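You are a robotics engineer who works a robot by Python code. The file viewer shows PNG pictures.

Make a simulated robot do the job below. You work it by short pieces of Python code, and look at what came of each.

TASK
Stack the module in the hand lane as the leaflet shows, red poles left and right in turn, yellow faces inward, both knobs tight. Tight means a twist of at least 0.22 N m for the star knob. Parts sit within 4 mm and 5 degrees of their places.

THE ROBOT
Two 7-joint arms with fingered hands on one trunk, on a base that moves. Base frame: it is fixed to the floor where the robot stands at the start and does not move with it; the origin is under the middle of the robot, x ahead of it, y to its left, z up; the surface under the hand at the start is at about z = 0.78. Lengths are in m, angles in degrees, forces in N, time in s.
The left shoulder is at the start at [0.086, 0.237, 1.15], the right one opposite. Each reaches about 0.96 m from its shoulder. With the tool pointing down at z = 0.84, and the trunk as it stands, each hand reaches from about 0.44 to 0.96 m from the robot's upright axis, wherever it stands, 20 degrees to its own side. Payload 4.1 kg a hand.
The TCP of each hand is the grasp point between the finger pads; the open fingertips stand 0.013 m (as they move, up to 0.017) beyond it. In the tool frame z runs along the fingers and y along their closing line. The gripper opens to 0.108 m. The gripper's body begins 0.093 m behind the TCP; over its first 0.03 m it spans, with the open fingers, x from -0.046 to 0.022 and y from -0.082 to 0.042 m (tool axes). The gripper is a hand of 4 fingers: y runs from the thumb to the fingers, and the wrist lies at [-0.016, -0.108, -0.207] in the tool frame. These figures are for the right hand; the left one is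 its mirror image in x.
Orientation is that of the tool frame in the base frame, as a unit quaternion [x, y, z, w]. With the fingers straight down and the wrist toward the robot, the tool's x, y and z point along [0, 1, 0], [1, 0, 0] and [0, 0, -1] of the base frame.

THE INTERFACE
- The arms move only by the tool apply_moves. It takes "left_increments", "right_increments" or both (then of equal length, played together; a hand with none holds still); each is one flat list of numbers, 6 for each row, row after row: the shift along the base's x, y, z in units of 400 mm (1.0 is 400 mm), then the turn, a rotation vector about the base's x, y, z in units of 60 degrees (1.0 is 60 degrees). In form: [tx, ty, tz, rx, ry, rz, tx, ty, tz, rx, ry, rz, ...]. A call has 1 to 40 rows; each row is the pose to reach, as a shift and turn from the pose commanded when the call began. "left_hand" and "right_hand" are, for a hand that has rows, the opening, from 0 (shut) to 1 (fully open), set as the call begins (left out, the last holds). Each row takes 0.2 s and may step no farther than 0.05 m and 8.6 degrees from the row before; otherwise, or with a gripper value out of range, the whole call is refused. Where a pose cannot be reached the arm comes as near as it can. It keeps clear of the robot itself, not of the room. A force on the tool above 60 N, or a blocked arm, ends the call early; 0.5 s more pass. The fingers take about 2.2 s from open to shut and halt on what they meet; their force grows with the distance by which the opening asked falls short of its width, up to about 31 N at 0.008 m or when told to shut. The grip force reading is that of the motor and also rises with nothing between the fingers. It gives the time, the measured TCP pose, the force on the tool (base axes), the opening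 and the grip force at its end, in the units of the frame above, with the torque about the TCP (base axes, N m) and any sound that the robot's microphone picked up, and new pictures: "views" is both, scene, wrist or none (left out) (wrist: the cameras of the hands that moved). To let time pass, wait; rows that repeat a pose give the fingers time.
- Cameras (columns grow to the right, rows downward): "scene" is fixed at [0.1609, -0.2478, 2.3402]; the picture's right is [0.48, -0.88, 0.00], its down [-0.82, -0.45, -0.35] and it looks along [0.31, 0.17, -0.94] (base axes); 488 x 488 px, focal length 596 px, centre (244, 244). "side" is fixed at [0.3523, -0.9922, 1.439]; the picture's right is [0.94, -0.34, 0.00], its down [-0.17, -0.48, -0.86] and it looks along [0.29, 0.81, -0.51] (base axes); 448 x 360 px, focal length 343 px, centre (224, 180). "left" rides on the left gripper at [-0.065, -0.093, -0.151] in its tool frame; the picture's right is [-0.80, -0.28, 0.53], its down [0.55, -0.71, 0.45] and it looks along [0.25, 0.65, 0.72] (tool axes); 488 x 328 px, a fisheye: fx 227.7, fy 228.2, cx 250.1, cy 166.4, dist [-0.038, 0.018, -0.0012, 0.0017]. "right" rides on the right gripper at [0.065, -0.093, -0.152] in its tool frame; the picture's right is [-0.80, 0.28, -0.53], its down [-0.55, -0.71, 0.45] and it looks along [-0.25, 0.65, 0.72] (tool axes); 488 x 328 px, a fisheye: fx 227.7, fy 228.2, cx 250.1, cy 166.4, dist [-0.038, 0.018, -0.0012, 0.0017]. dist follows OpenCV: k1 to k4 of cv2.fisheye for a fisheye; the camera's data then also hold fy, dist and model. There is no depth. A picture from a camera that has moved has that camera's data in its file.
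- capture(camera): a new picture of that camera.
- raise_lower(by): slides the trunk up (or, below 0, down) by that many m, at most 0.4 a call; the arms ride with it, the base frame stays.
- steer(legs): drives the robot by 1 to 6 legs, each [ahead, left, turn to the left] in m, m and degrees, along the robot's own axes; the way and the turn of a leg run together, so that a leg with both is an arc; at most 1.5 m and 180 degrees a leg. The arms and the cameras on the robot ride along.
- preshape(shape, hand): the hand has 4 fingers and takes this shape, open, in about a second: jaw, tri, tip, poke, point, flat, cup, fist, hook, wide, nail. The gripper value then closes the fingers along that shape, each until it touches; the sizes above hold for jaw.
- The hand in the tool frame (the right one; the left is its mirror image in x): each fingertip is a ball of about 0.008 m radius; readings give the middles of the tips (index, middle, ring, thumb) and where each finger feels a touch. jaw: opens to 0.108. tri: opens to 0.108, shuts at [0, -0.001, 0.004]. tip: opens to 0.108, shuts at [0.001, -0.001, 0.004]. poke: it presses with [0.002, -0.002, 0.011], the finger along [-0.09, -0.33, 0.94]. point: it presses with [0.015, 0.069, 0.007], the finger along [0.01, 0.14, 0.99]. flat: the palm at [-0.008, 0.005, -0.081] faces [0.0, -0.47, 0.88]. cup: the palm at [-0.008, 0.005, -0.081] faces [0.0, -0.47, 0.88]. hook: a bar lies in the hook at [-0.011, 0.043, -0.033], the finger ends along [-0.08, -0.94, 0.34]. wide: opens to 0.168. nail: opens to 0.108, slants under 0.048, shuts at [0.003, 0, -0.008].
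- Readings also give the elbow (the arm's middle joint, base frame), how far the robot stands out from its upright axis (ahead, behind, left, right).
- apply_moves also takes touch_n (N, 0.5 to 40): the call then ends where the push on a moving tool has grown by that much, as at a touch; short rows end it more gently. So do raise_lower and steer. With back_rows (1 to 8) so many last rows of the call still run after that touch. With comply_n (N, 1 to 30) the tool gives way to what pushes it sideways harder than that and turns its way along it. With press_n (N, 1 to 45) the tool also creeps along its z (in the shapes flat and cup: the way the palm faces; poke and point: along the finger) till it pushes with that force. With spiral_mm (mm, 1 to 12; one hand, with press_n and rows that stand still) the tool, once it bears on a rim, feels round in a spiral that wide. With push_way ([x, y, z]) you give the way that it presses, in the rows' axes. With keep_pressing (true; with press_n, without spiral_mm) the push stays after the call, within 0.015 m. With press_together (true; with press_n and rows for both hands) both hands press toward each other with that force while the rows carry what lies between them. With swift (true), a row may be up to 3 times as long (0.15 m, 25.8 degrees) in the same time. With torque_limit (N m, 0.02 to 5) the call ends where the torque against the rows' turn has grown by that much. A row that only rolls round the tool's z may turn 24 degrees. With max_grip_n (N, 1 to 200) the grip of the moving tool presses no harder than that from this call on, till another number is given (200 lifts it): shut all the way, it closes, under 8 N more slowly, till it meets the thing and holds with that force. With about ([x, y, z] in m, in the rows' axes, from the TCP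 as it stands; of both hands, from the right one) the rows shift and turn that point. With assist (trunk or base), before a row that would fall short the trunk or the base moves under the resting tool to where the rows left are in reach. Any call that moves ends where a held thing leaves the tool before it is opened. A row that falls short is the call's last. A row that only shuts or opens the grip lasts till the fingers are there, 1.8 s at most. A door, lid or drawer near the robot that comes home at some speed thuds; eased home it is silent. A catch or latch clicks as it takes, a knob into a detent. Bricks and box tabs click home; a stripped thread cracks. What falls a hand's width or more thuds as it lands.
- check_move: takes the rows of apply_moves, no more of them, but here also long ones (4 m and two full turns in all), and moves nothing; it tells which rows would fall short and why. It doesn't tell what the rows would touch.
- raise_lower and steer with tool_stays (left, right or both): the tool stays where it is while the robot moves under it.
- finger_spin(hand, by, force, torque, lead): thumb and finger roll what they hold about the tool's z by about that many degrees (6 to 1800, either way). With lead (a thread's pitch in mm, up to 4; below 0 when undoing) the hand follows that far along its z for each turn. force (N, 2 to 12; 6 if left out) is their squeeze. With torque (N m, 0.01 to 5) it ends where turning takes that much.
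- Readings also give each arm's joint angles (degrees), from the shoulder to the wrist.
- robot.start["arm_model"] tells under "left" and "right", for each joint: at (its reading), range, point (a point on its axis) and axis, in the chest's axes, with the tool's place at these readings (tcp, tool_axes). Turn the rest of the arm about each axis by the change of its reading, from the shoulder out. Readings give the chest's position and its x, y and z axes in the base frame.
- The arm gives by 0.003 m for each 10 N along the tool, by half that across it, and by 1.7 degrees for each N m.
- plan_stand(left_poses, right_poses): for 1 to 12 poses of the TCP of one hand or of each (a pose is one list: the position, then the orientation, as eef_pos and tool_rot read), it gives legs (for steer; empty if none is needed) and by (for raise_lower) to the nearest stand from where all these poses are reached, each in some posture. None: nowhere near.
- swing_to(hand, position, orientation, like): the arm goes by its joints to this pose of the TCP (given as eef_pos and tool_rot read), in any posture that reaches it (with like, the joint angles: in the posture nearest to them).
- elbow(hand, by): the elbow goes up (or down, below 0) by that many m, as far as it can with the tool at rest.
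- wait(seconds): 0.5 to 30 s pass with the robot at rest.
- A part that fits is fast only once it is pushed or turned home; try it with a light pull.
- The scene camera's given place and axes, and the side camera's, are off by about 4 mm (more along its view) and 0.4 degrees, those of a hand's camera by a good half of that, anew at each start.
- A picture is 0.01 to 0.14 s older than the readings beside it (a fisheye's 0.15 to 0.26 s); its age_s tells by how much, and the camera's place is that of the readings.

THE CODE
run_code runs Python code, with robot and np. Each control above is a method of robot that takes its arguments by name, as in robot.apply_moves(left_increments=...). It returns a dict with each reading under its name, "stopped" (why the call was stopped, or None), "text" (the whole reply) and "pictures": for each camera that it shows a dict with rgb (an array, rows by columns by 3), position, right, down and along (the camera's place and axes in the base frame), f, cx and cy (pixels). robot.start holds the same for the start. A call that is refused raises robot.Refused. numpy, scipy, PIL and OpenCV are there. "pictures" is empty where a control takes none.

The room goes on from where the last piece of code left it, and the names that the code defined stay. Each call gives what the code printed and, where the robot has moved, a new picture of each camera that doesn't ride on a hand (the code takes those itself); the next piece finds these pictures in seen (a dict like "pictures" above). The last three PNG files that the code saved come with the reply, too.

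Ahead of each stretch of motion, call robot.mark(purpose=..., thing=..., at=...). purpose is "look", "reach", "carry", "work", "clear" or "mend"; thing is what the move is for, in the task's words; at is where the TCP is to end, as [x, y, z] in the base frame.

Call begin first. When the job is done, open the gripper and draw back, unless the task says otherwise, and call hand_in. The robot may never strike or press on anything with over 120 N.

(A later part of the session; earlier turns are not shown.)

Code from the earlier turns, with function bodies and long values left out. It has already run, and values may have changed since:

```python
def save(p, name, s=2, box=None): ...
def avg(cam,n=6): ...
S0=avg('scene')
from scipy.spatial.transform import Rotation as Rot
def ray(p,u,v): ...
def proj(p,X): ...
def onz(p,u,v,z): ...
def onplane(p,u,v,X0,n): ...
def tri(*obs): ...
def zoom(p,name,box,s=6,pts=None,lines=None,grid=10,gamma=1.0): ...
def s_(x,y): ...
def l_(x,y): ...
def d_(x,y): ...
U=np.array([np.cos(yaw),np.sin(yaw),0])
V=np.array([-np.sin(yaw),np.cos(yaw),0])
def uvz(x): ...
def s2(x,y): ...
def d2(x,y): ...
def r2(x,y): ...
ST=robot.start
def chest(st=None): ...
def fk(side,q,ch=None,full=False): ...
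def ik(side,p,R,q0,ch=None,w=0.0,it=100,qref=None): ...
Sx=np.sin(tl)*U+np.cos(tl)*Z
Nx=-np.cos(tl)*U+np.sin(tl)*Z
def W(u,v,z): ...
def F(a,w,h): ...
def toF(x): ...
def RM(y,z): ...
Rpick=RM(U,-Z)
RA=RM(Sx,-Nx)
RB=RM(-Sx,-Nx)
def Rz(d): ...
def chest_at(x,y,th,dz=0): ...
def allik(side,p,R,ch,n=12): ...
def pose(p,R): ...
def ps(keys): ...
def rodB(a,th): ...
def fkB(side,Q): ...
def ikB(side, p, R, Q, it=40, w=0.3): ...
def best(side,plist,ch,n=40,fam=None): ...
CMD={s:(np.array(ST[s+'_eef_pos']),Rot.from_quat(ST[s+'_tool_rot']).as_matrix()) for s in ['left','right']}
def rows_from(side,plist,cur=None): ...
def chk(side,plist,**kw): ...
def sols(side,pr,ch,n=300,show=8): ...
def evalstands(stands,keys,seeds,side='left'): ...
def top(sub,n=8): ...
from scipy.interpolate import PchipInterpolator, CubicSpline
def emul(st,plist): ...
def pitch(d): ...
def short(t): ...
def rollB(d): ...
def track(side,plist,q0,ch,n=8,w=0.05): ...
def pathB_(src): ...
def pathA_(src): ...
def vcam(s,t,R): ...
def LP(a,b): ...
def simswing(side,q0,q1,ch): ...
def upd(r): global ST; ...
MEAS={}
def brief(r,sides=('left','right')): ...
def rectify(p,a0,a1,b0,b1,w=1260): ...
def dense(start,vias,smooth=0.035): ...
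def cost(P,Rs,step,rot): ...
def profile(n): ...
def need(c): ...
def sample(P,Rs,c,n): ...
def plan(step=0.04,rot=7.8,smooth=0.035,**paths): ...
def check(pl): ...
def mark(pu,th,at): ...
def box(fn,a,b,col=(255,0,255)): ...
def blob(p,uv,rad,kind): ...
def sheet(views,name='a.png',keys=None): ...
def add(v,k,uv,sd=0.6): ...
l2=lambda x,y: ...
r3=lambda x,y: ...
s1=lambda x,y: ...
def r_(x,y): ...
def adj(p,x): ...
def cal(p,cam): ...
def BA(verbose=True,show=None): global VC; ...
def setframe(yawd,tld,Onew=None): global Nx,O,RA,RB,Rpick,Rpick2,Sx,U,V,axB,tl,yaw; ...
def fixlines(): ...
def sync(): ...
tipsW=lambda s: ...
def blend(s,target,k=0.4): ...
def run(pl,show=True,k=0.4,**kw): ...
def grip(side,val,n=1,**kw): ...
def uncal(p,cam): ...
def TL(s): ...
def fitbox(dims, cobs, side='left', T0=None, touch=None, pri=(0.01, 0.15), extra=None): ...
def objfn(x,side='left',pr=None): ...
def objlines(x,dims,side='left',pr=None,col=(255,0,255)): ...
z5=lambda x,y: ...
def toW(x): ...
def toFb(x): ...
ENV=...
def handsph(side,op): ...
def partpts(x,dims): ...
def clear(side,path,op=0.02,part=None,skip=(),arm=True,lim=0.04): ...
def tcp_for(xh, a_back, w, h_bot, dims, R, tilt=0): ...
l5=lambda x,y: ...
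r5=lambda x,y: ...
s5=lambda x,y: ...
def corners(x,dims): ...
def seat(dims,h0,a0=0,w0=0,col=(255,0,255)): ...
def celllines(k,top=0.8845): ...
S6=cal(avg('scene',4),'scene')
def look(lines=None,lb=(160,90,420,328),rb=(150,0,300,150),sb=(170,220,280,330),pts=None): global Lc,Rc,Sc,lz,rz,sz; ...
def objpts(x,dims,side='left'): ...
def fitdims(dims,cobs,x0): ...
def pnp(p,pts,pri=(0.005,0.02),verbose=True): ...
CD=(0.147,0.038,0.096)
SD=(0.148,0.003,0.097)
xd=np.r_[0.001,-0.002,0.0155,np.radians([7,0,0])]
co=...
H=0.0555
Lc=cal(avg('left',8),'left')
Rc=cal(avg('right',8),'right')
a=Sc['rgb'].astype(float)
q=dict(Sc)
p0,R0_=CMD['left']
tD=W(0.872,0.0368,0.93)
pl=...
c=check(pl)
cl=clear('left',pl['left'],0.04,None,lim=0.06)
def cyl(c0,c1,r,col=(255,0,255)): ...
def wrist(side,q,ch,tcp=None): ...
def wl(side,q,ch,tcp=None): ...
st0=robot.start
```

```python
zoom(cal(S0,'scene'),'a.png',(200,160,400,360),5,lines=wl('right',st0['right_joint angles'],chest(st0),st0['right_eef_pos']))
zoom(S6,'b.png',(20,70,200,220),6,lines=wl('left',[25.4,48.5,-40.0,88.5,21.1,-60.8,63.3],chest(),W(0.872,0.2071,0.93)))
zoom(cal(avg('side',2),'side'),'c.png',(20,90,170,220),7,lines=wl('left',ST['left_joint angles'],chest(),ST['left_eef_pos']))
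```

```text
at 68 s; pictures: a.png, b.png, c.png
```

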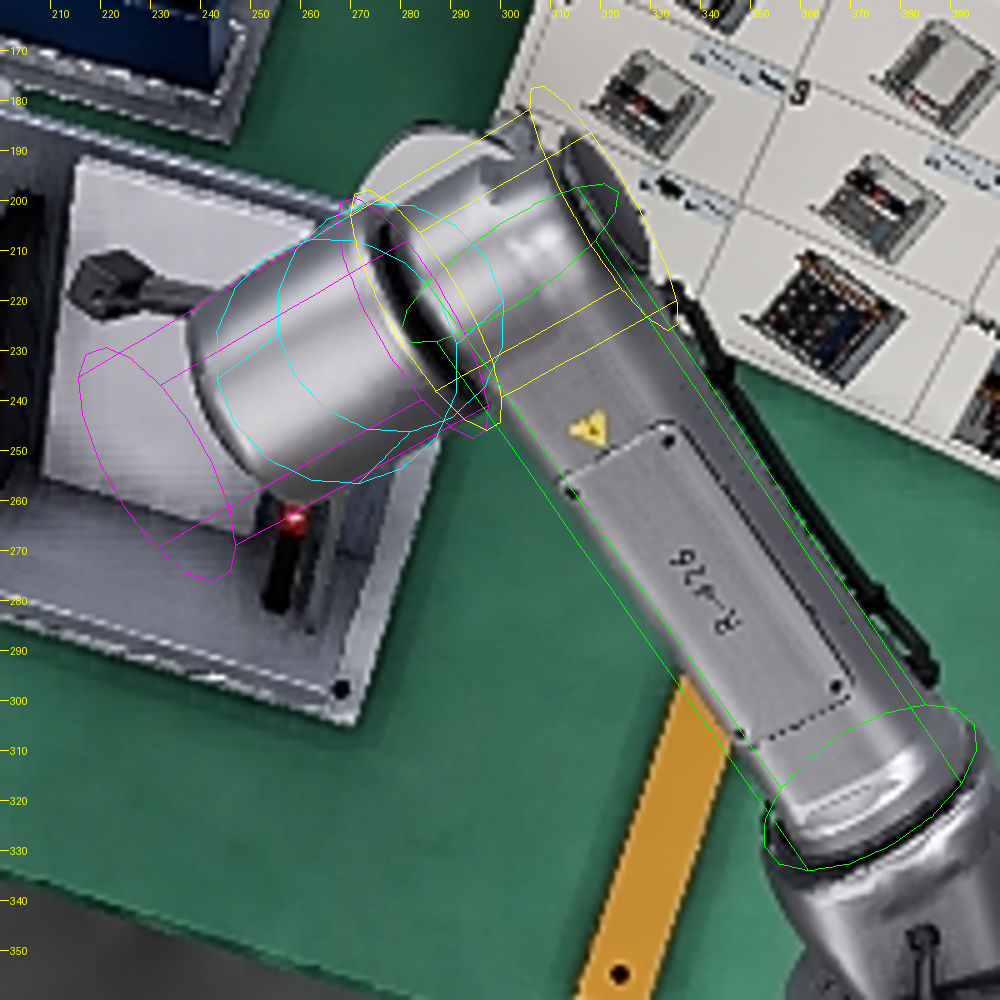

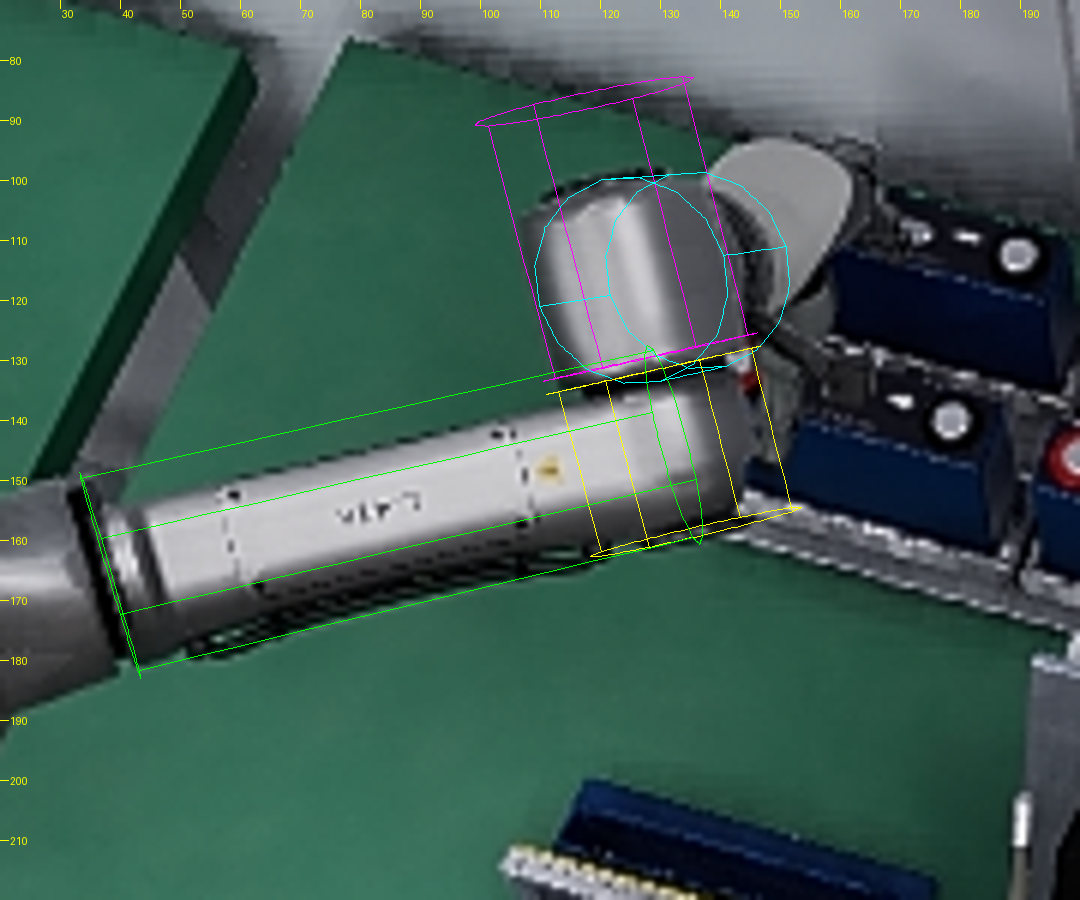

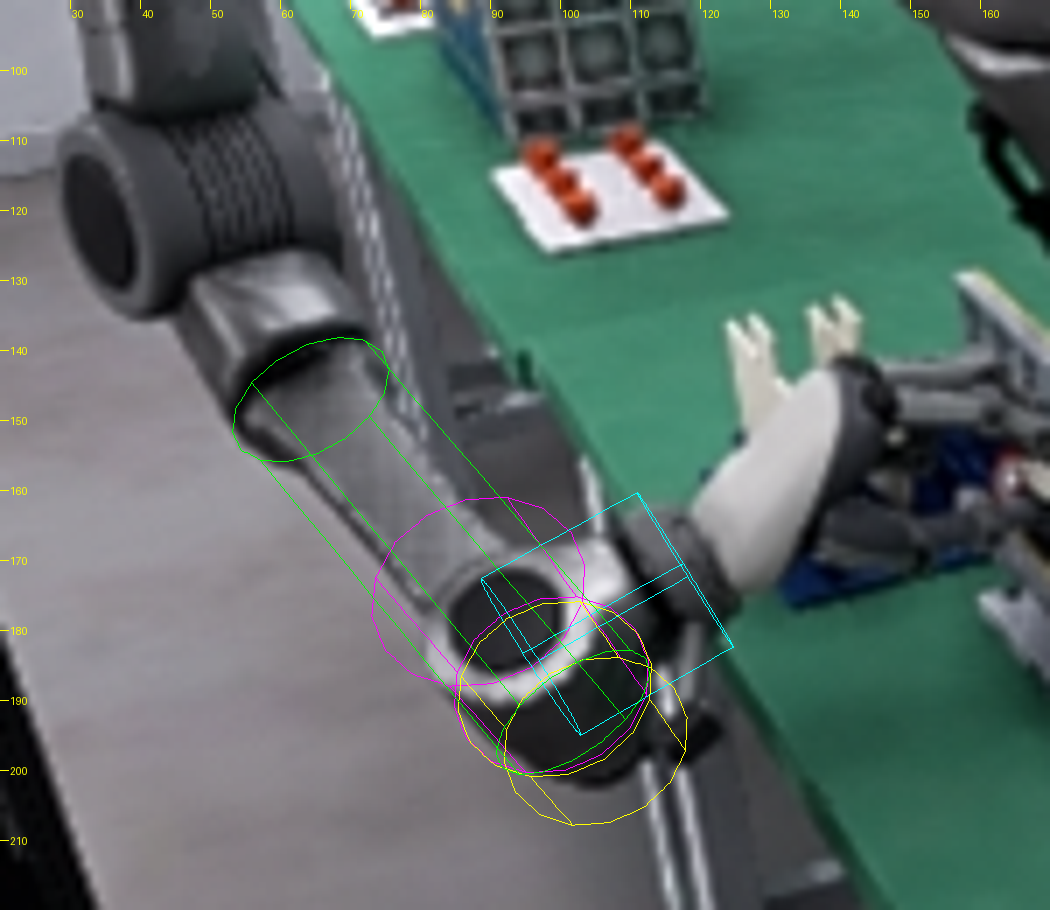

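```python
ENV.pop('wedge',None)
ENV['back']=('F',(-0.022,-0.125,0),(-0.009,0.125,0.236))
for nm,v in (('gusL',0.027),('gusR',-0.192)):
    for i,(z0,z1) in enumerate([(0.79,0.87),(0.87,0.94),(0.94,0.99),(0.99,1.034)]):
        ENV[nm+str(i)]=('W',(0.60+(z0-0.79)*0.42,v-0.007,z0),(0.768-(z0-0.793)*0.18,v+0.007,z1))
def handsph(side,op):
    m=1 if side=='left' else -1;s=[]
    for x in (-0.009,0.01):
        s+=[(m*x,op/2+0.008,0.004,0.008),(m*x,op/2*0.7+0.022,-0.018,0.009),(m*x,op/2*0.3+0.036,-0.05,0.012),(m*x,0.028,-0.09,0.016)]
    s+=[(m*0.028,0.025,-0.042,0.01),(m*0.028,0.0,-0.052,0.009),(m*0.028,0.03,-0.085,0.015)]
    s+=[(m*0.002,-op/2-0.008,0.003,0.008),(0,-op/2*0.8-0.018,-0.02,0.011),(0,-op/2*0.4-0.033,-0.055,0.016),(0,-0.04,-0.095,0.025),(m*0.012,-0.015,-0.105,0.036),(m*0.016,-0.05,-0.135,0.036),(m*0.016,-0.075,-0.163,0.036),(m*0.016,-0.108,-0.207,0.043),(-m*0.065,-0.093,-0.155,0.022),(-m*0.035,-0.085,-0.16,0.012)]
    return np.array(s)
def armsph(side,q,ch=None):
    w,a6,a7,f,a5,pts=wrist(side,q,ch or chest())
    return np.array([np.r_[w-0.018*a6,0.044],np.r_[w+0.02*a6,0.044],np.r_[f+0.008*a6,0.044]]+[np.r_[f+t*a5,0.042] for t in np.arange(0.03,0.24,0.03)]+[np.r_[f+0.27*a5,0.055],np.r_[pts[3],0.09]]+[np.r_[pts[3]+t*(pts[1]-pts[3]),0.07] for t in (0.25,0.5)])
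def envdist(Xw,rad,skip=()):
    out={}
    for k,(fr,a,b) in ENV.items():
        if k in skip: continue
        l=toW(Xw) if fr=='W' else toFb(Xw);q=np.maximum(np.array(a)-l,l-np.array(b))
        out[k]=np.linalg.norm(np.maximum(q,0),axis=-1)+np.minimum(q.max(-1),0)-rad
    return out
def armclear(side,q,ch=None):
    s=armsph(side,q,ch);d=envdist(s[:,:3],s[:,3]);k=min(d,key=lambda k:d[k].min());return k,round(float(d[k].min())*1000),int(d[k].argmin())
def clear(side,path,op=0.02,part=None,skip=(),arm=True,lim=0.03):
    P,Rs=dense(CMD[side],path,0);Rm=Rs.as_matrix();sets={'hand':handsph(side,op)}
    if part is not None: sets['part']=np.c_[partpts(*part),np.zeros(450)]
    out={}
    def test(nm,Xw,rad):
        for k,d in envdist(Xw,rad,skip).items():
            i=np.unravel_index(d.argmin(),d.shape)
            if d.min()<lim: out[nm+'-'+k]=(round(float(d.min())*1000,1),round(float(i[0])/max(len(d)-1,1),2))
    for nm,s in sets.items(): test(nm,P[::2,None]+np.einsum('nij,kj->nki',Rm[::2],s[:,:3]),s[:,3])
    if arm:
        tr=track(side,path,ST[side+'_joint angles'],chest(),n=2);a=np.array([armsph(side,t[0]) for t in tr])
        test('arm',a[...,:3],a[0,:,3]);out['q_end']=tr[-1][0].tolist();out['minmargin']=min(t[1] for t in tr)
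    return out
def selfmotion(side,p,R,q0,ch=None,n=14,step=8):
    ch=ch or chest();c,C=ch;res=[]
    q,e,er=ik(side,p,R,q0,ch)
    for sg in (-1,1):
        qq=q.copy();prev=None;L=[]
        for i in range(n):
            pp,RR,pts,axs=fk(side,qq,ch,True);J=np.r_[np.cross(axs,pp-pts).T,axs.T];nv=np.linalg.svd(J)[2][-1]
            if prev is None: nv*=sg*np.sign(nv[2])
            elif nv@prev<0: nv=-nv
            prev=nv;qq,e,er=ik(side,p,R,qq+step*nv,ch)
            if e>0.001: break
            L.append(qq.copy())
        res=L[::-1]+[q] if sg<0 else res+L
    return res
def tiltU(d): return Rot.from_rotvec(U*np.radians(d)).as_matrix()
for tilt in (0,-12,-20):
    R=tiltU(tilt)@Rpick;p=W(0.872,0.0368,0.873);hs=handsph('left',0.05);d=envdist(p+hs[:,:3]@R.T,hs[:,3],skip=('D',));k=min(d,key=lambda k:d[k].min())
    print('tilt',tilt,'wrist',uvz(p+R@[0.016,-0.108,-0.207]),'hand',k,d[k].min().round(3),d[k].argmin())
    for q in selfmotion('left',p,R,[35,25,-45,68,15,-58,62],step=16,n=6): print('   ',q.round(0),uvz(fk('left',q,chest(),True)[2][3]).round(2),armclear('left',q))
```

```text
tilt 0 wrist [0.764  0.0528 1.08  ] hand gusL3 0.016 18
    [  66.   40. -112.   73.   32.  -43.  115.] [0.62 0.27 1.3 ] ('back', -2, 2)
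    [  60.   40. -101.   72.   30.  -47.  107.] [0.61 0.29 1.27] ('back', -12, 2)
    [ 54.  40. -89.  72.  27. -51.  99.] [0.59 0.3  1.24] ('back', -22, 2)
    [ 48.  38. -78.  71.  23. -54.  91.] [0.57 0.3  1.21] ('back', -32, 2)
    [ 43.  35. -66.  70.  19. -57.  83.] [0.55 0.3  1.18] ('back', -42, 2)
    [ 39.  31. -55.  69.  15. -59.  75.] [0.53 0.29 1.15] ('back', -43, 2)
    [ 35.  26. -44.  67.   9. -61.  67.] [0.51 0.28 1.13] ('back', -40, 2)
    [ 32.  20. -34.  66.   4. -61.  59.] [0.49 0.25 1.11] ('back', -36, 2)
    [ 31.  14. -23.  64.  -3. -61.  51.] [0.47 0.23 1.09] ('back', -31, 3)
    [ 30.   8. -12.  63.  -9. -61.  43.] [0.46 0.19 1.09] ('back', -28, 3)
    [ 31.   2.  -2.  61. -15. -59.  35.] [0.45 0.16 1.08] ('back', -24, 3)
    [ 32.  -4.  10.  60. -22. -57.  28.] [0.44 0.13 1.09] ('rodL', -21, 6)
    [ 35.  -9.  21.  59. -28. -54.  22.] [0.43 0.1  1.1 ] ('rodL', -24, 6)
tilt -12 wrist [0.764  0.0955 1.0721] hand B 0.025 5
    [  60.   44. -105.   73.   20.  -33.  123.] [0.6  0.31 1.28] ('gusL3', 33, 1)
    [ 55.  44. -95.  73.  21. -36. 113.] [0.59 0.33 1.25] ('gusL3', 30, 1)
    [ 49.  43. -84.  73.  22. -40. 104.] [0.58 0.33 1.23] ('back', 18, 2)
    [ 44.  41. -72.  73.  21. -43.  95.] [0.56 0.34 1.2 ] ('back', 6, 2)
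    [ 39.  38. -61.  72.  19. -46.  86.] [0.54 0.33 1.17] ('back', -5, 2)
    [ 34.  33. -50.  71.  17. -49.  77.] [0.52 0.32 1.14] ('back', -16, 2)
    [ 31.  28. -40.  70.  14. -51.  67.] [0.5  0.3  1.12] ('back', -26, 2)
    [ 29.  22. -29.  69.  10. -53.  58.] [0.48 0.28 1.1 ] ('back', -32, 2)
    [ 27.  16. -19.  68.   6. -55.  49.] [0.46 0.25 1.08] ('back', -27, 2)
    [ 27.   9.  -8.  67.   1. -55.  40.] [0.45 0.21 1.08] ('gusL3', -22, 2)
    [ 28.   3.   2.  66.  -4. -55.  32.] [0.44 0.18 1.08] ('back', -17, 3)
    [ 30.  -3.  13.  65.  -9. -55.  23.] [0.43 0.14 1.08] ('back', -14, 4)
    [ 33.  -8.  25.  64. -14. -54.  15.] [0.43 0.11 1.09] ('back', -10, 4)
tilt -20 wrist [0.764  0.1226 1.062 ] hand B 0.025 5
    [ 55.  46. -99.  71.  12. -26. 129.] [0.59 0.34 1.26] ('gusL3', 56, 0)
    [ 50.  46. -89.  72.  15. -29. 118.] [0.58 0.35 1.24] ('back', 52, 1)
    [ 45.  44. -79.  72.  18. -32. 107.] [0.56 0.35 1.21] ('back', 43, 2)
    [ 40.  42. -69.  72.  19. -35.  97.] [0.55 0.35 1.19] ('back', 30, 2)
    [ 36.  39. -58.  72.  20. -38.  87.] [0.53 0.35 1.16] ('back', 18, 2)
    [ 32.  34. -47.  72.  19. -41.  77.] [0.51 0.33 1.14] ('back', 6, 2)
    [ 29.  29. -37.  71.  18. -44.  67.] [0.49 0.32 1.11] ('back', -4, 2)
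    [ 26.  23. -27.  71.  15. -47.  57.] [0.47 0.29 1.09] ('back', -12, 2)
    [ 25.  17. -16.  70.  12. -50.  48.] [0.45 0.26 1.08] ('back', -15, 2)
    [ 25.  10.  -6.  69.   9. -51.  38.] [0.44 0.23 1.07] ('back', -12, 2)
    [ 27.   4.   5.  68.   5. -53.  29.] [0.43 0.19 1.07] ('gusL3', -7, 2)
    [ 29.  -2.  15.  68.   1. -54.  20.] [0.43 0.15 1.08] ('gusL3', -1, 2)
    [ 32.  -7.  27.  67.  -4. -54.  12.] [0.43 0.12 1.09] ('back', -1, 4)
at 68 s; pictures: none, as the robot has not moved
```

```python
RD=tiltU(-16)@Rpick
for nm,p,R in [('D',W(0.872,0.0368,0.873),RD),('Dhover',W(0.872,0.0368,0.95),RD),('B',W(0.966,0.0368,0.873),Rpick),('Bt',W(0.966,0.0368,0.873),tiltU(-8)@Rpick),('A',W(0.966,0.2086,0.873),Rpick)]:
    print(nm)
    for q in selfmotion('left',p,R,[40,30,-55,62,18,-48,80],step=20,n=4): print('   ',q.round(0),uvz(fk('left',q,chest(),True)[2][3]).round(2),armclear('left',q))
def Rx(d): return Rot.from_euler('x',d,degrees=True).as_matrix()
def Ry(d): return Rot.from_euler('y',d,degrees=True).as_matrix()
def ori(psi,th): # part orientation: yaw psi about the vertical, then pitch th about its own width axis
    return Rz(psi)@Rpick@Rx(th)
print(np.abs(ori(180,65.3)-RB).max(),np.abs(ori(0,-65.3)-RA).max())
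Rg=Rpick.T@RD
for sg in (1,-1):
    path=[(W(0.872,0.0368,0.93),RD),(W(0.86,0.04,1.05),RD),(W(0.82,0.02,1.15),ori(sg*20,0)@Rg),(W(0.75,-0.02,1.18),ori(sg*70,5)@Rg),(W(0.66,-0.07,1.18),ori(sg*125,20)@Rg),(W(0.57,-0.083,1.14),ori(sg*165,45)@Rg),(F(0.18,0,0.17),RB@Rg),(F(0.155,0,0.095),RB@Rg),(F(0.13,0,0.075),RB@Rg)]
    for o in track('left',path,[55,45,-97,72,17,-32,120],chest()): print(sg,o,armclear('left',o[0]))
```

```text
D
    [  59.   45. -106.   72.   15.  -29.  130.] [0.6  0.32 1.28] ('gusL3', 46, 1)
    [ 53.  45. -93.  72.  18. -32. 117.] [0.59 0.34 1.25] ('gusL3', 41, 1)
    [ 46.  44. -80.  73.  20. -36. 104.] [0.57 0.34 1.22] ('back', 29, 2)
    [ 40.  40. -66.  72.  20. -40.  92.] [0.55 0.34 1.18] ('back', 14, 2)
    [ 34.  35. -53.  72.  18. -44.  80.] [0.52 0.33 1.15] ('back', -1, 2)
    [ 30.  29. -39.  71.  16. -48.  68.] [0.5  0.31 1.12] ('back', -14, 2)
    [ 27.  22. -26.  70.  12. -51.  57.] [0.47 0.28 1.09] ('back', -23, 2)
    [ 26.  14. -13.  69.   7. -53.  45.] [0.45 0.24 1.08] ('back', -21, 2)
    [ 27.   6.  -0.  68.   2. -54.  34.] [0.44 0.2  1.07] ('gusL3', -15, 2)
Dhover
    [  65.   52. -104.   85.   23.  -35.  124.] [0.61 0.35 1.33] ('back', 69, 2)
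    [ 58.  52. -91.  85.  25. -39. 112.] [0.6  0.36 1.3 ] ('back', 56, 2)
    [ 50.  50. -77.  85.  26. -44. 101.] [0.58 0.37 1.26] ('back', 46, 2)
    [ 42.  47. -64.  85.  25. -49.  90.] [0.56 0.37 1.22] ('back', 38, 2)
    [ 36.  41. -50.  84.  23. -54.  79.] [0.54 0.36 1.18] ('back', 34, 2)
    [ 31.  34. -37.  83.  20. -58.  68.] [0.51 0.34 1.14] ('back', 34, 2)
    [ 28.  25. -25.  82.  15. -62.  57.] [0.48 0.3  1.11] ('back', 39, 2)
    [ 27.  16. -13.  81.  10. -65.  46.] [0.46 0.25 1.09] ('back', 47, 2)
    [ 28.   7.  -1.  80.   3. -67.  35.] [0.45 0.2  1.08] ('back', 47, 4)
B
    [  68.   26. -123.   41.   63.  -25.   94.] [0.61 0.19 1.27] ('gusL3', 27, 2)
    [  64.   27. -108.   40.   55.  -31.   86.] [0.6  0.2  1.25] ('gusL3', 24, 2)
    [ 60.  26. -93.  38.  48. -35.  79.] [0.59 0.2  1.23] ('gusL3', 24, 3)
    [ 56.  24. -77.  36.  39. -38.  71.] [0.58 0.2  1.21] ('gusL3', 22, 3)
    [ 53.  21. -62.  33.  31. -41.  63.] [0.57 0.19 1.2 ] ('gusL3', 16, 4)
    [ 51.  18. -47.  29.  21. -42.  56.] [0.56 0.17 1.19] ('gusL3', 12, 4)
    [ 51.  14. -32.  26.  11. -41.  50.] [0.55 0.16 1.19] ('gusL3', 11, 4)
    [ 52.  10. -17.  22.   1. -40.  44.] [0.55 0.14 1.19] ('gusL3', 10, 5)
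    [ 53.   7.  -2.  18. -11. -38.  40.] [0.55 0.12 1.2 ] ('gusL3', 12, 5)
Bt
    [  67.   30. -120.   43.   55.  -19.  102.] [0.61 0.21 1.27] ('gusL3', 44, 2)
    [  62.   31. -105.   43.   51.  -24.   92.] [0.6  0.23 1.25] ('gusL3', 36, 2)
    [ 58.  30. -90.  42.  46. -29.  82.] [0.59 0.23 1.23] ('gusL3', 30, 2)
    [ 54.  28. -74.  40.  40. -33.  73.] [0.58 0.23 1.21] ('gusL3', 28, 2)
    [ 50.  25. -59.  38.  33. -36.  64.] [0.57 0.22 1.19] ('gusL3', 28, 3)
    [ 48.  21. -44.  36.  25. -39.  56.] [0.56 0.2  1.18] ('gusL3', 23, 4)
    [ 47.  16. -29.  33.  17. -40.  48.] [0.55 0.18 1.17] ('gusL3', 19, 4)
    [ 48.  12. -13.  30.   8. -40.  40.] [0.54 0.16 1.17] ('gusL3', 18, 4)
    [ 49.   8.   2.  27.  -2. -39.  34.] [0.54 0.14 1.18] ('gusL3', 17, 5)
A
    [  63.   46. -118.   53.   43.  -18.  101.] [0.61 0.32 1.29] ('wall', 144, 0)
    [  58.   47. -104.   53.   44.  -24.   89.] [0.6  0.33 1.27] ('wall', 144, 0)
    [ 53.  46. -89.  53.  42. -29.  78.] [0.59 0.34 1.25] ('D', 140, 2)
    [ 47.  44. -74.  52.  39. -34.  68.] [0.57 0.35 1.23] ('gusL3', 134, 2)
    [ 43.  41. -58.  51.  34. -38.  59.] [0.56 0.34 1.2 ] ('gusL3', 126, 2)
    [ 39.  36. -43.  50.  28. -42.  49.] [0.55 0.32 1.18] ('gusL3', 121, 2)
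    [ 37.  31. -29.  48.  22. -45.  40.] [0.54 0.3  1.16] ('gusL3', 118, 2)
    [ 37.  25. -14.  46.  14. -47.  31.] [0.53 0.27 1.14] ('gusL3', 117, 2)
    [ 38.  19.   1.  44.   6. -47.  22.] [0.52 0.25 1.14] ('back', 117, 5)
2.220446049250313e-16 2.220446049250313e-16
1 (array([ 59.,  51., -96.,  82.,  22., -36., 117.]), 50, np.float64(0.0), array([0.6 , 0.35, 1.3 ])) ('back', 55, 2)
1 (array([ 69.,  61., -96., 100.,  32., -45., 113.]), 44, np.float64(0.0), array([0.6 , 0.39, 1.38])) ('back', 132, 2)
1 (array([ 77.,  62., -91., 114.,  42., -74., 129.]), 30, np.float64(0.0), array([0.61, 0.37, 1.43])) ('rodL', 207, 2)
1 (array([  79.,   44.,  -77.,  111.,   68., -115.,  172.]), 0, np.float64(0.026), array([0.64, 0.26, 1.4 ])) ('rodL', 280, 4)
1 (array([100.,  42., -92., 114., 106., -92., 172.]), 0, np.float64(0.408), array([0.62, 0.21, 1.52])) ('rodR', 323, 0)
1 (array([ 153.,  -21., -147.,  100.,  164.,  -42.,  172.]), 0, np.float64(0.546), array([ 0.27, -0.11,  1.6 ])) ('rodR', 299, 1)
1 (array([ 52.,   7., -44., 143., 164., 115., 112.]), 0, np.float64(1.208), array([0.53, 0.11, 1.18])) ('rodL', 95, 11)
1 (array([ -5., -20., -36., 115., 128., 108.,  45.]), 0, np.float64(0.14), array([0.18, 0.11, 1.04])) ('S1t', 225, 11)
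1 (array([ -3., -17., -34., 111., 133., 105.,  49.]), 3, np.float64(0.0), array([0.2 , 0.12, 1.04])) ('tab', 197, 1)
-1 (array([ 59.,  51., -96.,  82.,  22., -36., 117.]), 50, np.float64(0.0), array([0.6 , 0.35, 1.3 ])) ('back', 55, 2)
-1 (array([ 69.,  61., -96., 100.,  32., -45., 113.]), 44, np.float64(0.0), array([0.6 , 0.39, 1.38])) ('back', 132, 2)
-1 (array([ 81.,  69., -99., 110.,  49., -36.,  90.]), 34, np.float64(0.0), array([0.59, 0.41, 1.46])) ('back', 228, 2)
-1 (array([ 90.,  63., -93., 101., 117., -40.,  -0.]), 34, np.float64(0.0), array([0.61, 0.36, 1.49])) ('wall', 216, 0)
-1 (array([ 93.,  44., -86.,  93., 122., -74., -35.]), 41, np.float64(0.0), array([0.63, 0.23, 1.48])) ('wall', 259, 0)
-1 (array([102.,  29., -98., 115.,  99., -77., -33.]), 29, np.float64(0.0), array([0.61, 0.13, 1.51])) ('rodR', 277, 0)
-1 (array([ 101.,   10., -113.,  125.,   73.,  -81.,   -8.]), 19, np.float64(0.0), array([0.57, 0.02, 1.46])) ('rodR', 279, 0)
-1 (array([  92.,    5., -120.,  118.,   66.,  -80.,   -7.]), 20, np.float64(0.0), array([0.56, 0.01, 1.39])) ('tab', 227, 0)
-1 (array([  87.,    5., -121.,  113.,   62.,  -81.,  -10.]), 26, np.float64(0.0), array([0.57, 0.02, 1.35])) ('tab', 199, 0)
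at 68 s; pictures: none, as the robot has not moved
```

```python
RD=tiltU(-18)@Rpick;Rg=Rpick.T@RD
sync();p0,R0_=CMD['left']
tD=W(0.872,0.0368,0.965)
pl=plan(left=[(p0+0.04*Nx,R0_),(F(0.165,0.12,0.135),pitch(-18)@RA),(W(0.6,0.2,1.01),pitch(22)@Rpick),(W(0.79,0.16,1.02),tiltU(-8)@Rpick),(W(0.865,0.06,1.0),RD),(tD,RD)],smooth=0.022)
c=check(pl);cl=clear('left',pl['left'],0.04,None,lim=0.06);print(len(pl['left']),c,cl)
assert c.startswith('every') and min(v[0] for k,v in cl.items() if k.startswith('arm'))>35
mark('reach','second cell',W(0.872,0.0368,0.873))
r=run(pl,left_hand=0.56)
print(r['left_elbow'],armclear('left',r['left_joint angles']))
by=1.32-r['left_elbow'][2]
r=upd(robot.elbow(hand='left',by=float(by)));brief(r,['left']);print(r['left_elbow'],armclear('left',r['left_joint angles']),r['left_fingertips'])
print(track('left',[(W(0.872,0.0368,0.92),RD),(W(0.872,0.0368,0.872),RD)],r['left_joint angles'],chest(),w=0))
L10=cal(avg('left',5),'left');R10=cal(avg('right',6),'right')
zoom(L10,'a.png',(130,60,400,328),4.5,gamma=0.6,lines=sum([celllines(k) for k in 'DBA'],[]),pts=tipsW('left'));zoom(R10,'b.png',(190,30,300,140),10,gamma=0.8)
```

```text
20 every row is in reach {'hand-floor': (29.9, 0.0), 'hand-stack': (1.4, 0.0), 'hand-tab': (16.1, 0.02), 'arm-back': (57.4, 1.0), 'q_end': [28.0, 24.0, -21.0, 84.0, 16.0, -64.0, 54.0], 'minmargin': 10}
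t 73.2 stopped None base [0.0745, 0.0691, -10.0] chest [0.0814, 0.0687, 1.3983]
  left uvz [0.8728 0.0371 0.9646] F [-0.2013  0.12    0.2396] force [-0.2, 0.2, -0.8] tq [0.01, 0.03, -0.04] w 0.0588 gf 0.0 q [26.8, 22.2, -18.7, 85.5, 13.9, -65.1, 52.2]
  extra {"left joints allow a turn about the tool's z of": [110.0, -110.0]}
  err left [ 0.7  0.5 -0.4] [ 0.27 -0.02 -0.29]
[0.4108, 0.3769, 1.0946] ('back', 58, 2)
t 75.3 stopped None base [0.0745, 0.0692, -10.0] chest [0.0813, 0.0697, 1.4001]
  left uvz [0.8741 0.0384 0.9651] F [-0.2024  0.1213  0.2406] force [0.2, 0.3, 0.1] tq [0.01, 0.0, 0.01] w 0.0588 gf 0.1 q [61.0, 54.8, -95.6, 88.4, 22.6, -37.5, 118.2]
[0.5214, 0.4815, 1.3214] ('back', 76, 2) [[-0.0094, 0.0371, 0.0038], [0.0083, 0.0368, 0.0041], [0.027, -0.0079, -0.0602], [0.0043, -0.0377, 0.0028]]
[(array([ 57.,  50., -95.,  81.,  19., -34., 119.]), 51, np.float64(0.0), array([0.6 , 0.36, 1.29])), (array([ 53.,  45., -94.,  72.,  15., -30., 121.]), 51, np.float64(0.0), array([0.59, 0.34, 1.25]))]
at 75 s; pictures: scene, side, a.png, b.png
```

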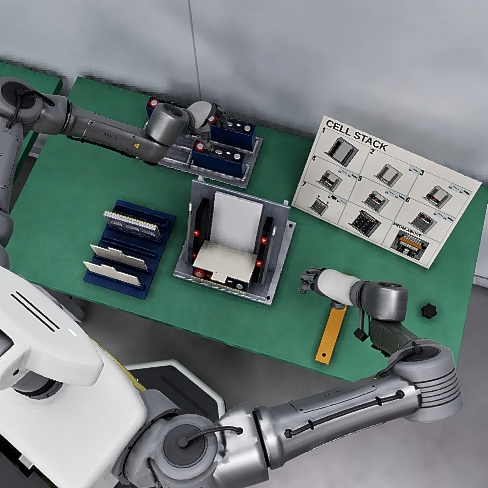

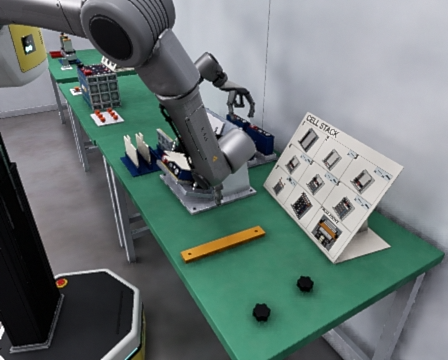

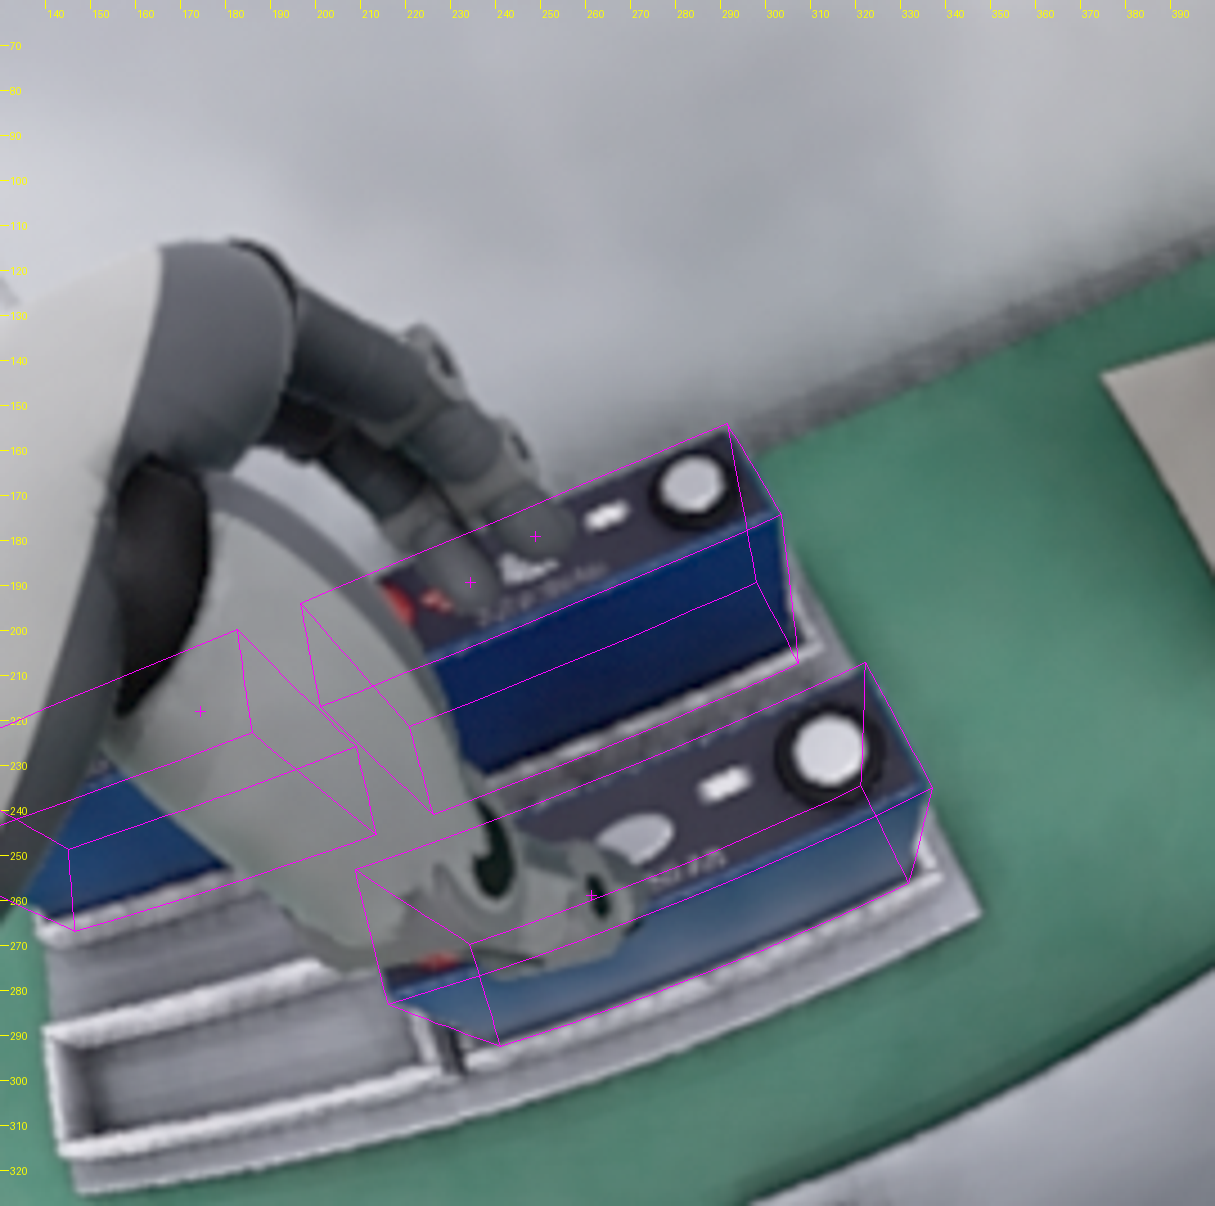

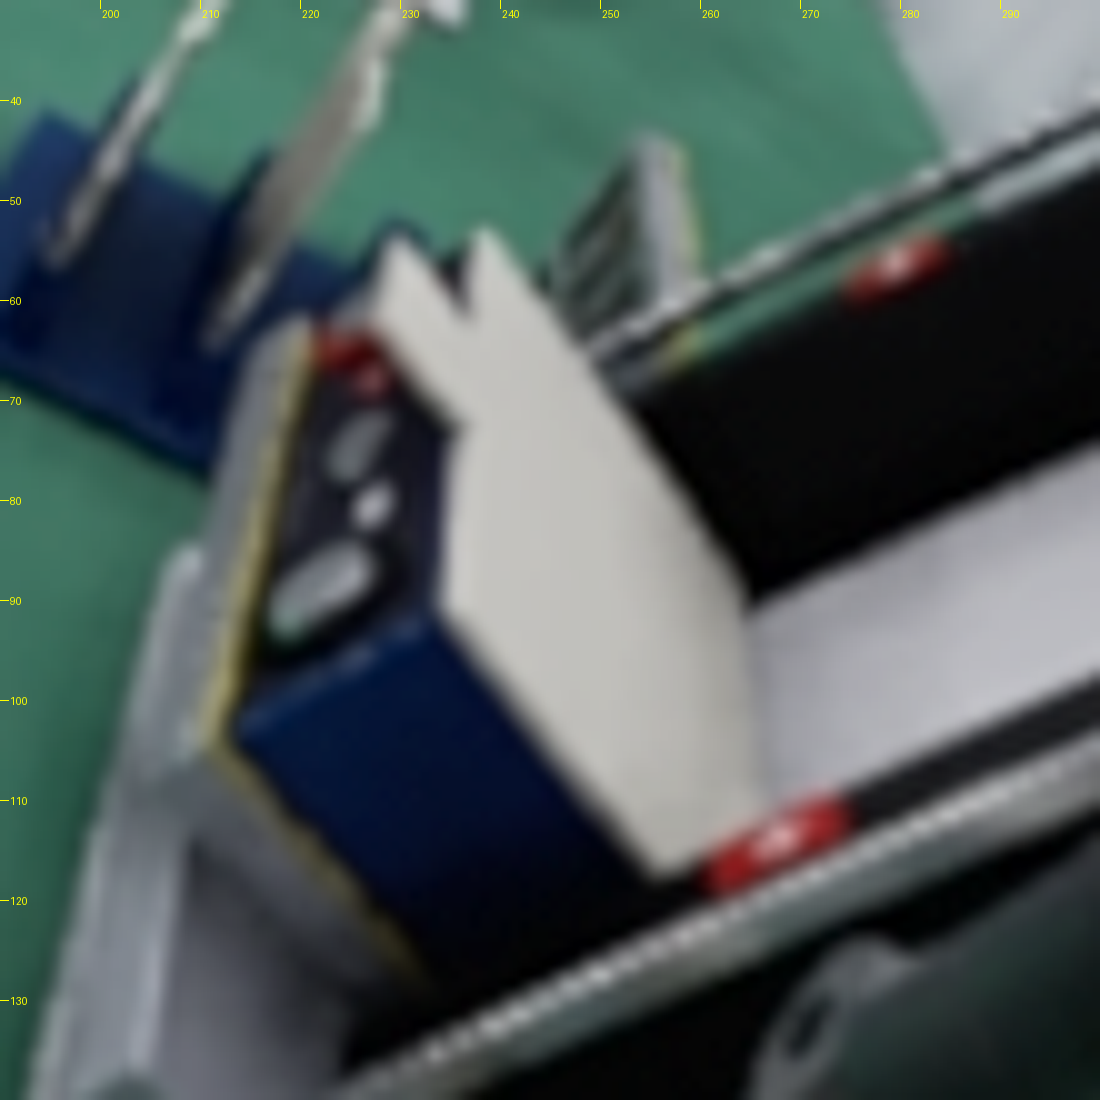

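```python
blend('left',CMD['left'],0.5)
r=run(plan(left=[(W(0.8725,0.0368,0.905),RD)],step=0.022))
ac=armclear('left',r['left_joint angles']);print(r['left_elbow'],ac)
assert ac[1]>45
r=run(plan(left=[(W(0.873,0.0368,0.8725),RD)],step=0.015));print(r['left_elbow'],armclear('left',r['left_joint angles']),r.get('left_touch'))
assert r['stopped'] is None and not r.get('left_touch')
r=grip('left',0.0,n=1);print(r.get('left_touch'))
```

```text
t 76.5 stopped None base [0.0745, 0.0692, -10.0] chest [0.0814, 0.07, 1.3979]
  left uvz [0.8733 0.0373 0.9047] F [-0.2269  0.1202  0.1854] force [-0.2, -1.2, -0.7] tq [0.01, -0.02, -0.03] w 0.0588 gf 0.0 q [55.3, 49.4, -94.1, 79.3, 17.4, -33.6, 120.3]
  extra {"left joints allow a turn about the tool's z of": [80.0, -100.0]}
  err left [ 0.7  0.7 -0.3] [-0.14 -0.08  0.12]
[0.5159, 0.4656, 1.2766] ('back', 55, 2)
t 77.5 stopped None base [0.0745, 0.0692, -10.0] chest [0.0814, 0.0699, 1.3979]
  left uvz [0.8717 0.0368 0.8721] F [-0.239   0.1197  0.1551] force [-0.6, -0.4, -0.1] tq [0.0, 0.03, 0.01] w 0.0588 gf 0.1 q [52.1, 46.0, -92.5, 73.7, 14.9, -31.4, 120.3]
  extra {"left joints allow a turn about the tool's z of": [80.0, -90.0]}
  err left [-1.3 -0.2 -0.4] [-0.14 -0.08  0.12]
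[0.5098, 0.4517, 1.2472] ('back', 46, 1) None
t 79.0 stopped None base [0.0745, 0.0692, -10.0] chest [0.0815, 0.07, 1.3979]
  left uvz [0.8734 0.0356 0.8731] F [-0.2401  0.1185  0.1567] force [0.2, 0.1, 0.3] tq [0.02, -0.01, -0.02] w 0.0352 gf 31.0 q [52.2, 46.0, -92.5, 73.6, 14.9, -31.5, 120.3]
  extra {'left_mean force': [0.31, 0.14, -0.14], 'left_touch': [[-0.0082, 0.0173, 0.0045], [0.0098, 0.0165, 0.004], None, [0.0016, -0.0215, 0.0027]], 'right_mean force': [-0.05, 0.05, -0.1], "left joints allow a turn about the tool's z of": [80.0, -90.0]}
  tips [[-0.0086, 0.0224, 0.0037], [0.0085, 0.0227, 0.004], [0.0273, -0.0083, -0.0609], [0.0013, -0.0277, 0.0028]]
[[-0.0082, 0.0173, 0.0045], [0.0098, 0.0165, 0.004], None, [0.0016, -0.0215, 0.0027]]
at 79 s; pictures: scene, side
```

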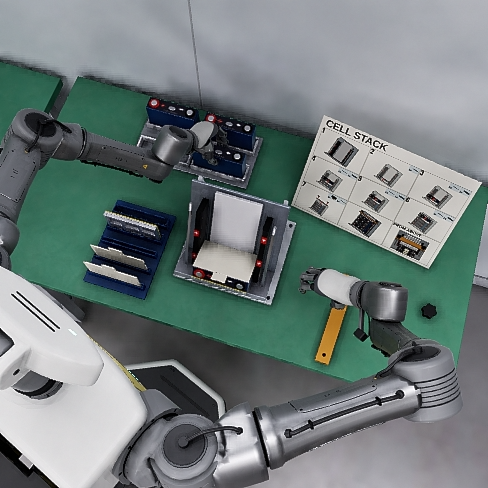

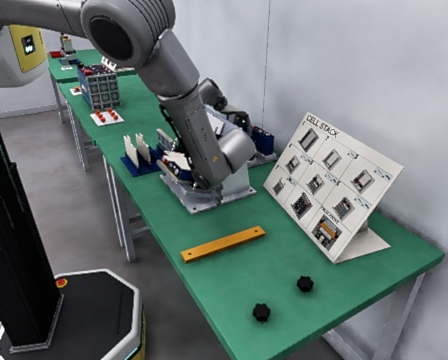

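```python
def inhand(org,Ro,side='left'):
    p,R=MEAS[side];return np.r_[R.T@(org-p),Rot.from_matrix(R.T@Ro).as_rotvec()]
def droop(x,d,dz=0): 
    y=x.copy();y[3:]=(Rot.from_rotvec(x[3:])*Rot.from_euler('x',d,degrees=True)).as_rotvec();y[:3]+=Rot.from_rotvec(x[3:]).apply([0,0,dz]);return y
xh=droop(inhand(W(0.8712,0.0368,0.8835),Rpick),0,0.002);print(xh[:3],np.degrees(xh[3:]))
del ENV['D']
mark('carry','second cell',F(0.135,0,0.075))
r=run(plan(left=[(CMD['left'][0]+[0,0,0.11],RD)],step=0.025));print(r.get('left_touch'))
L11=cal(avg('left',4),'left');zoom(L11,'a.png',(140,90,400,328),5,gamma=0.6,lines=objlines(xh,CD))
xd=droop(xh,-4)
def carryB(end,p_start):
    key=np.array([np.r_[uvz(p_start),0,0],[p_start@U-0.015,p_start@V*0.9,1.09,-10,0],[0.82,0.025,1.16,-35,0],[0.75,-0.02,1.18,-80,4],[0.66,-0.07,1.18,-130,18],[0.565,-0.083,1.145,-168,44],np.r_[uvz(end[0]+0.06*Sx+0.018*Nx),-180,63]])
    t=np.arange(len(key));pc=PchipInterpolator(t,key)
    return [(W(*k[:3]),ori(k[3],k[4])@Rg) for k in pc(np.linspace(0,t[-1],25)[1:])]+[end]
end=tcp_for(xd,0.066,0,H+0.02,CD,RB)
pl=plan(left=carryB(end,CMD['left'][0]),smooth=0.012,step=0.035,rot=7)
c=check(pl);cl=clear('left',pl['left'],0.04,(xd,CD),lim=0.05);print(len(pl['left']),c,cl)
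print('max tilt of width axis',max(abs(np.degrees(np.arcsin((R@Rg.T)[2,0]))) for p,R in pl['left']))
```

```text
[-0.0015 -0.0022 -0.0084] [ 0.0664 18.1529  0.112 ]
t 81.6 stopped None base [0.0745, 0.0692, -10.0] chest [0.0831, 0.07, 1.3999]
  left uvz [0.8729 0.0376 0.9821] F [-0.1941  0.1205  0.2555] force [-0.2, -1.6, -11.9] tq [0.0, 0.01, -0.03] w 0.0261 gf 31.1 q [62.4, 56.4, -95.3, 91.4, 24.1, -39.3, 117.9]
  extra {'left_touch': [[-0.0087, 0.017, 0.0035], [0.0093, 0.0172, 0.0045], None, [0.0019, -0.022, 0.0031]], "left joints allow a turn about the tool's z of": [110.0, -120.0]}
  err left [ 0.2  0.9 -0.2] [-0.14 -0.08  0.12]
[[-0.0087, 0.017, 0.0035], [0.0093, 0.0172, 0.0045], None, [0.0019, -0.022, 0.0031]]
35 every row is in reach {'hand-stack': (36.3, 1.0), 'hand-tab': (15.5, 1.0), 'part-back': (46.7, 0.68), 'part-white': (49.4, 0.72), 'part-gL': (22.4, 1.0), 'part-gR': (22.4, 1.0), 'part-rodL': (30.7, 1.0), 'part-rodR': (30.7, 1.0), 'part-B': (49.5, 0.0), 'part-stack': (20.7, 1.0), 'part-tab': (20.7, 1.0), 'q_end': [91.0, 1.0, -120.0, 115.0, 67.0, -84.0, -4.0], 'minmargin': 21}
max tilt of width axis 0.13652290578918228
at 82 s; pictures: scene, side, a.png
```

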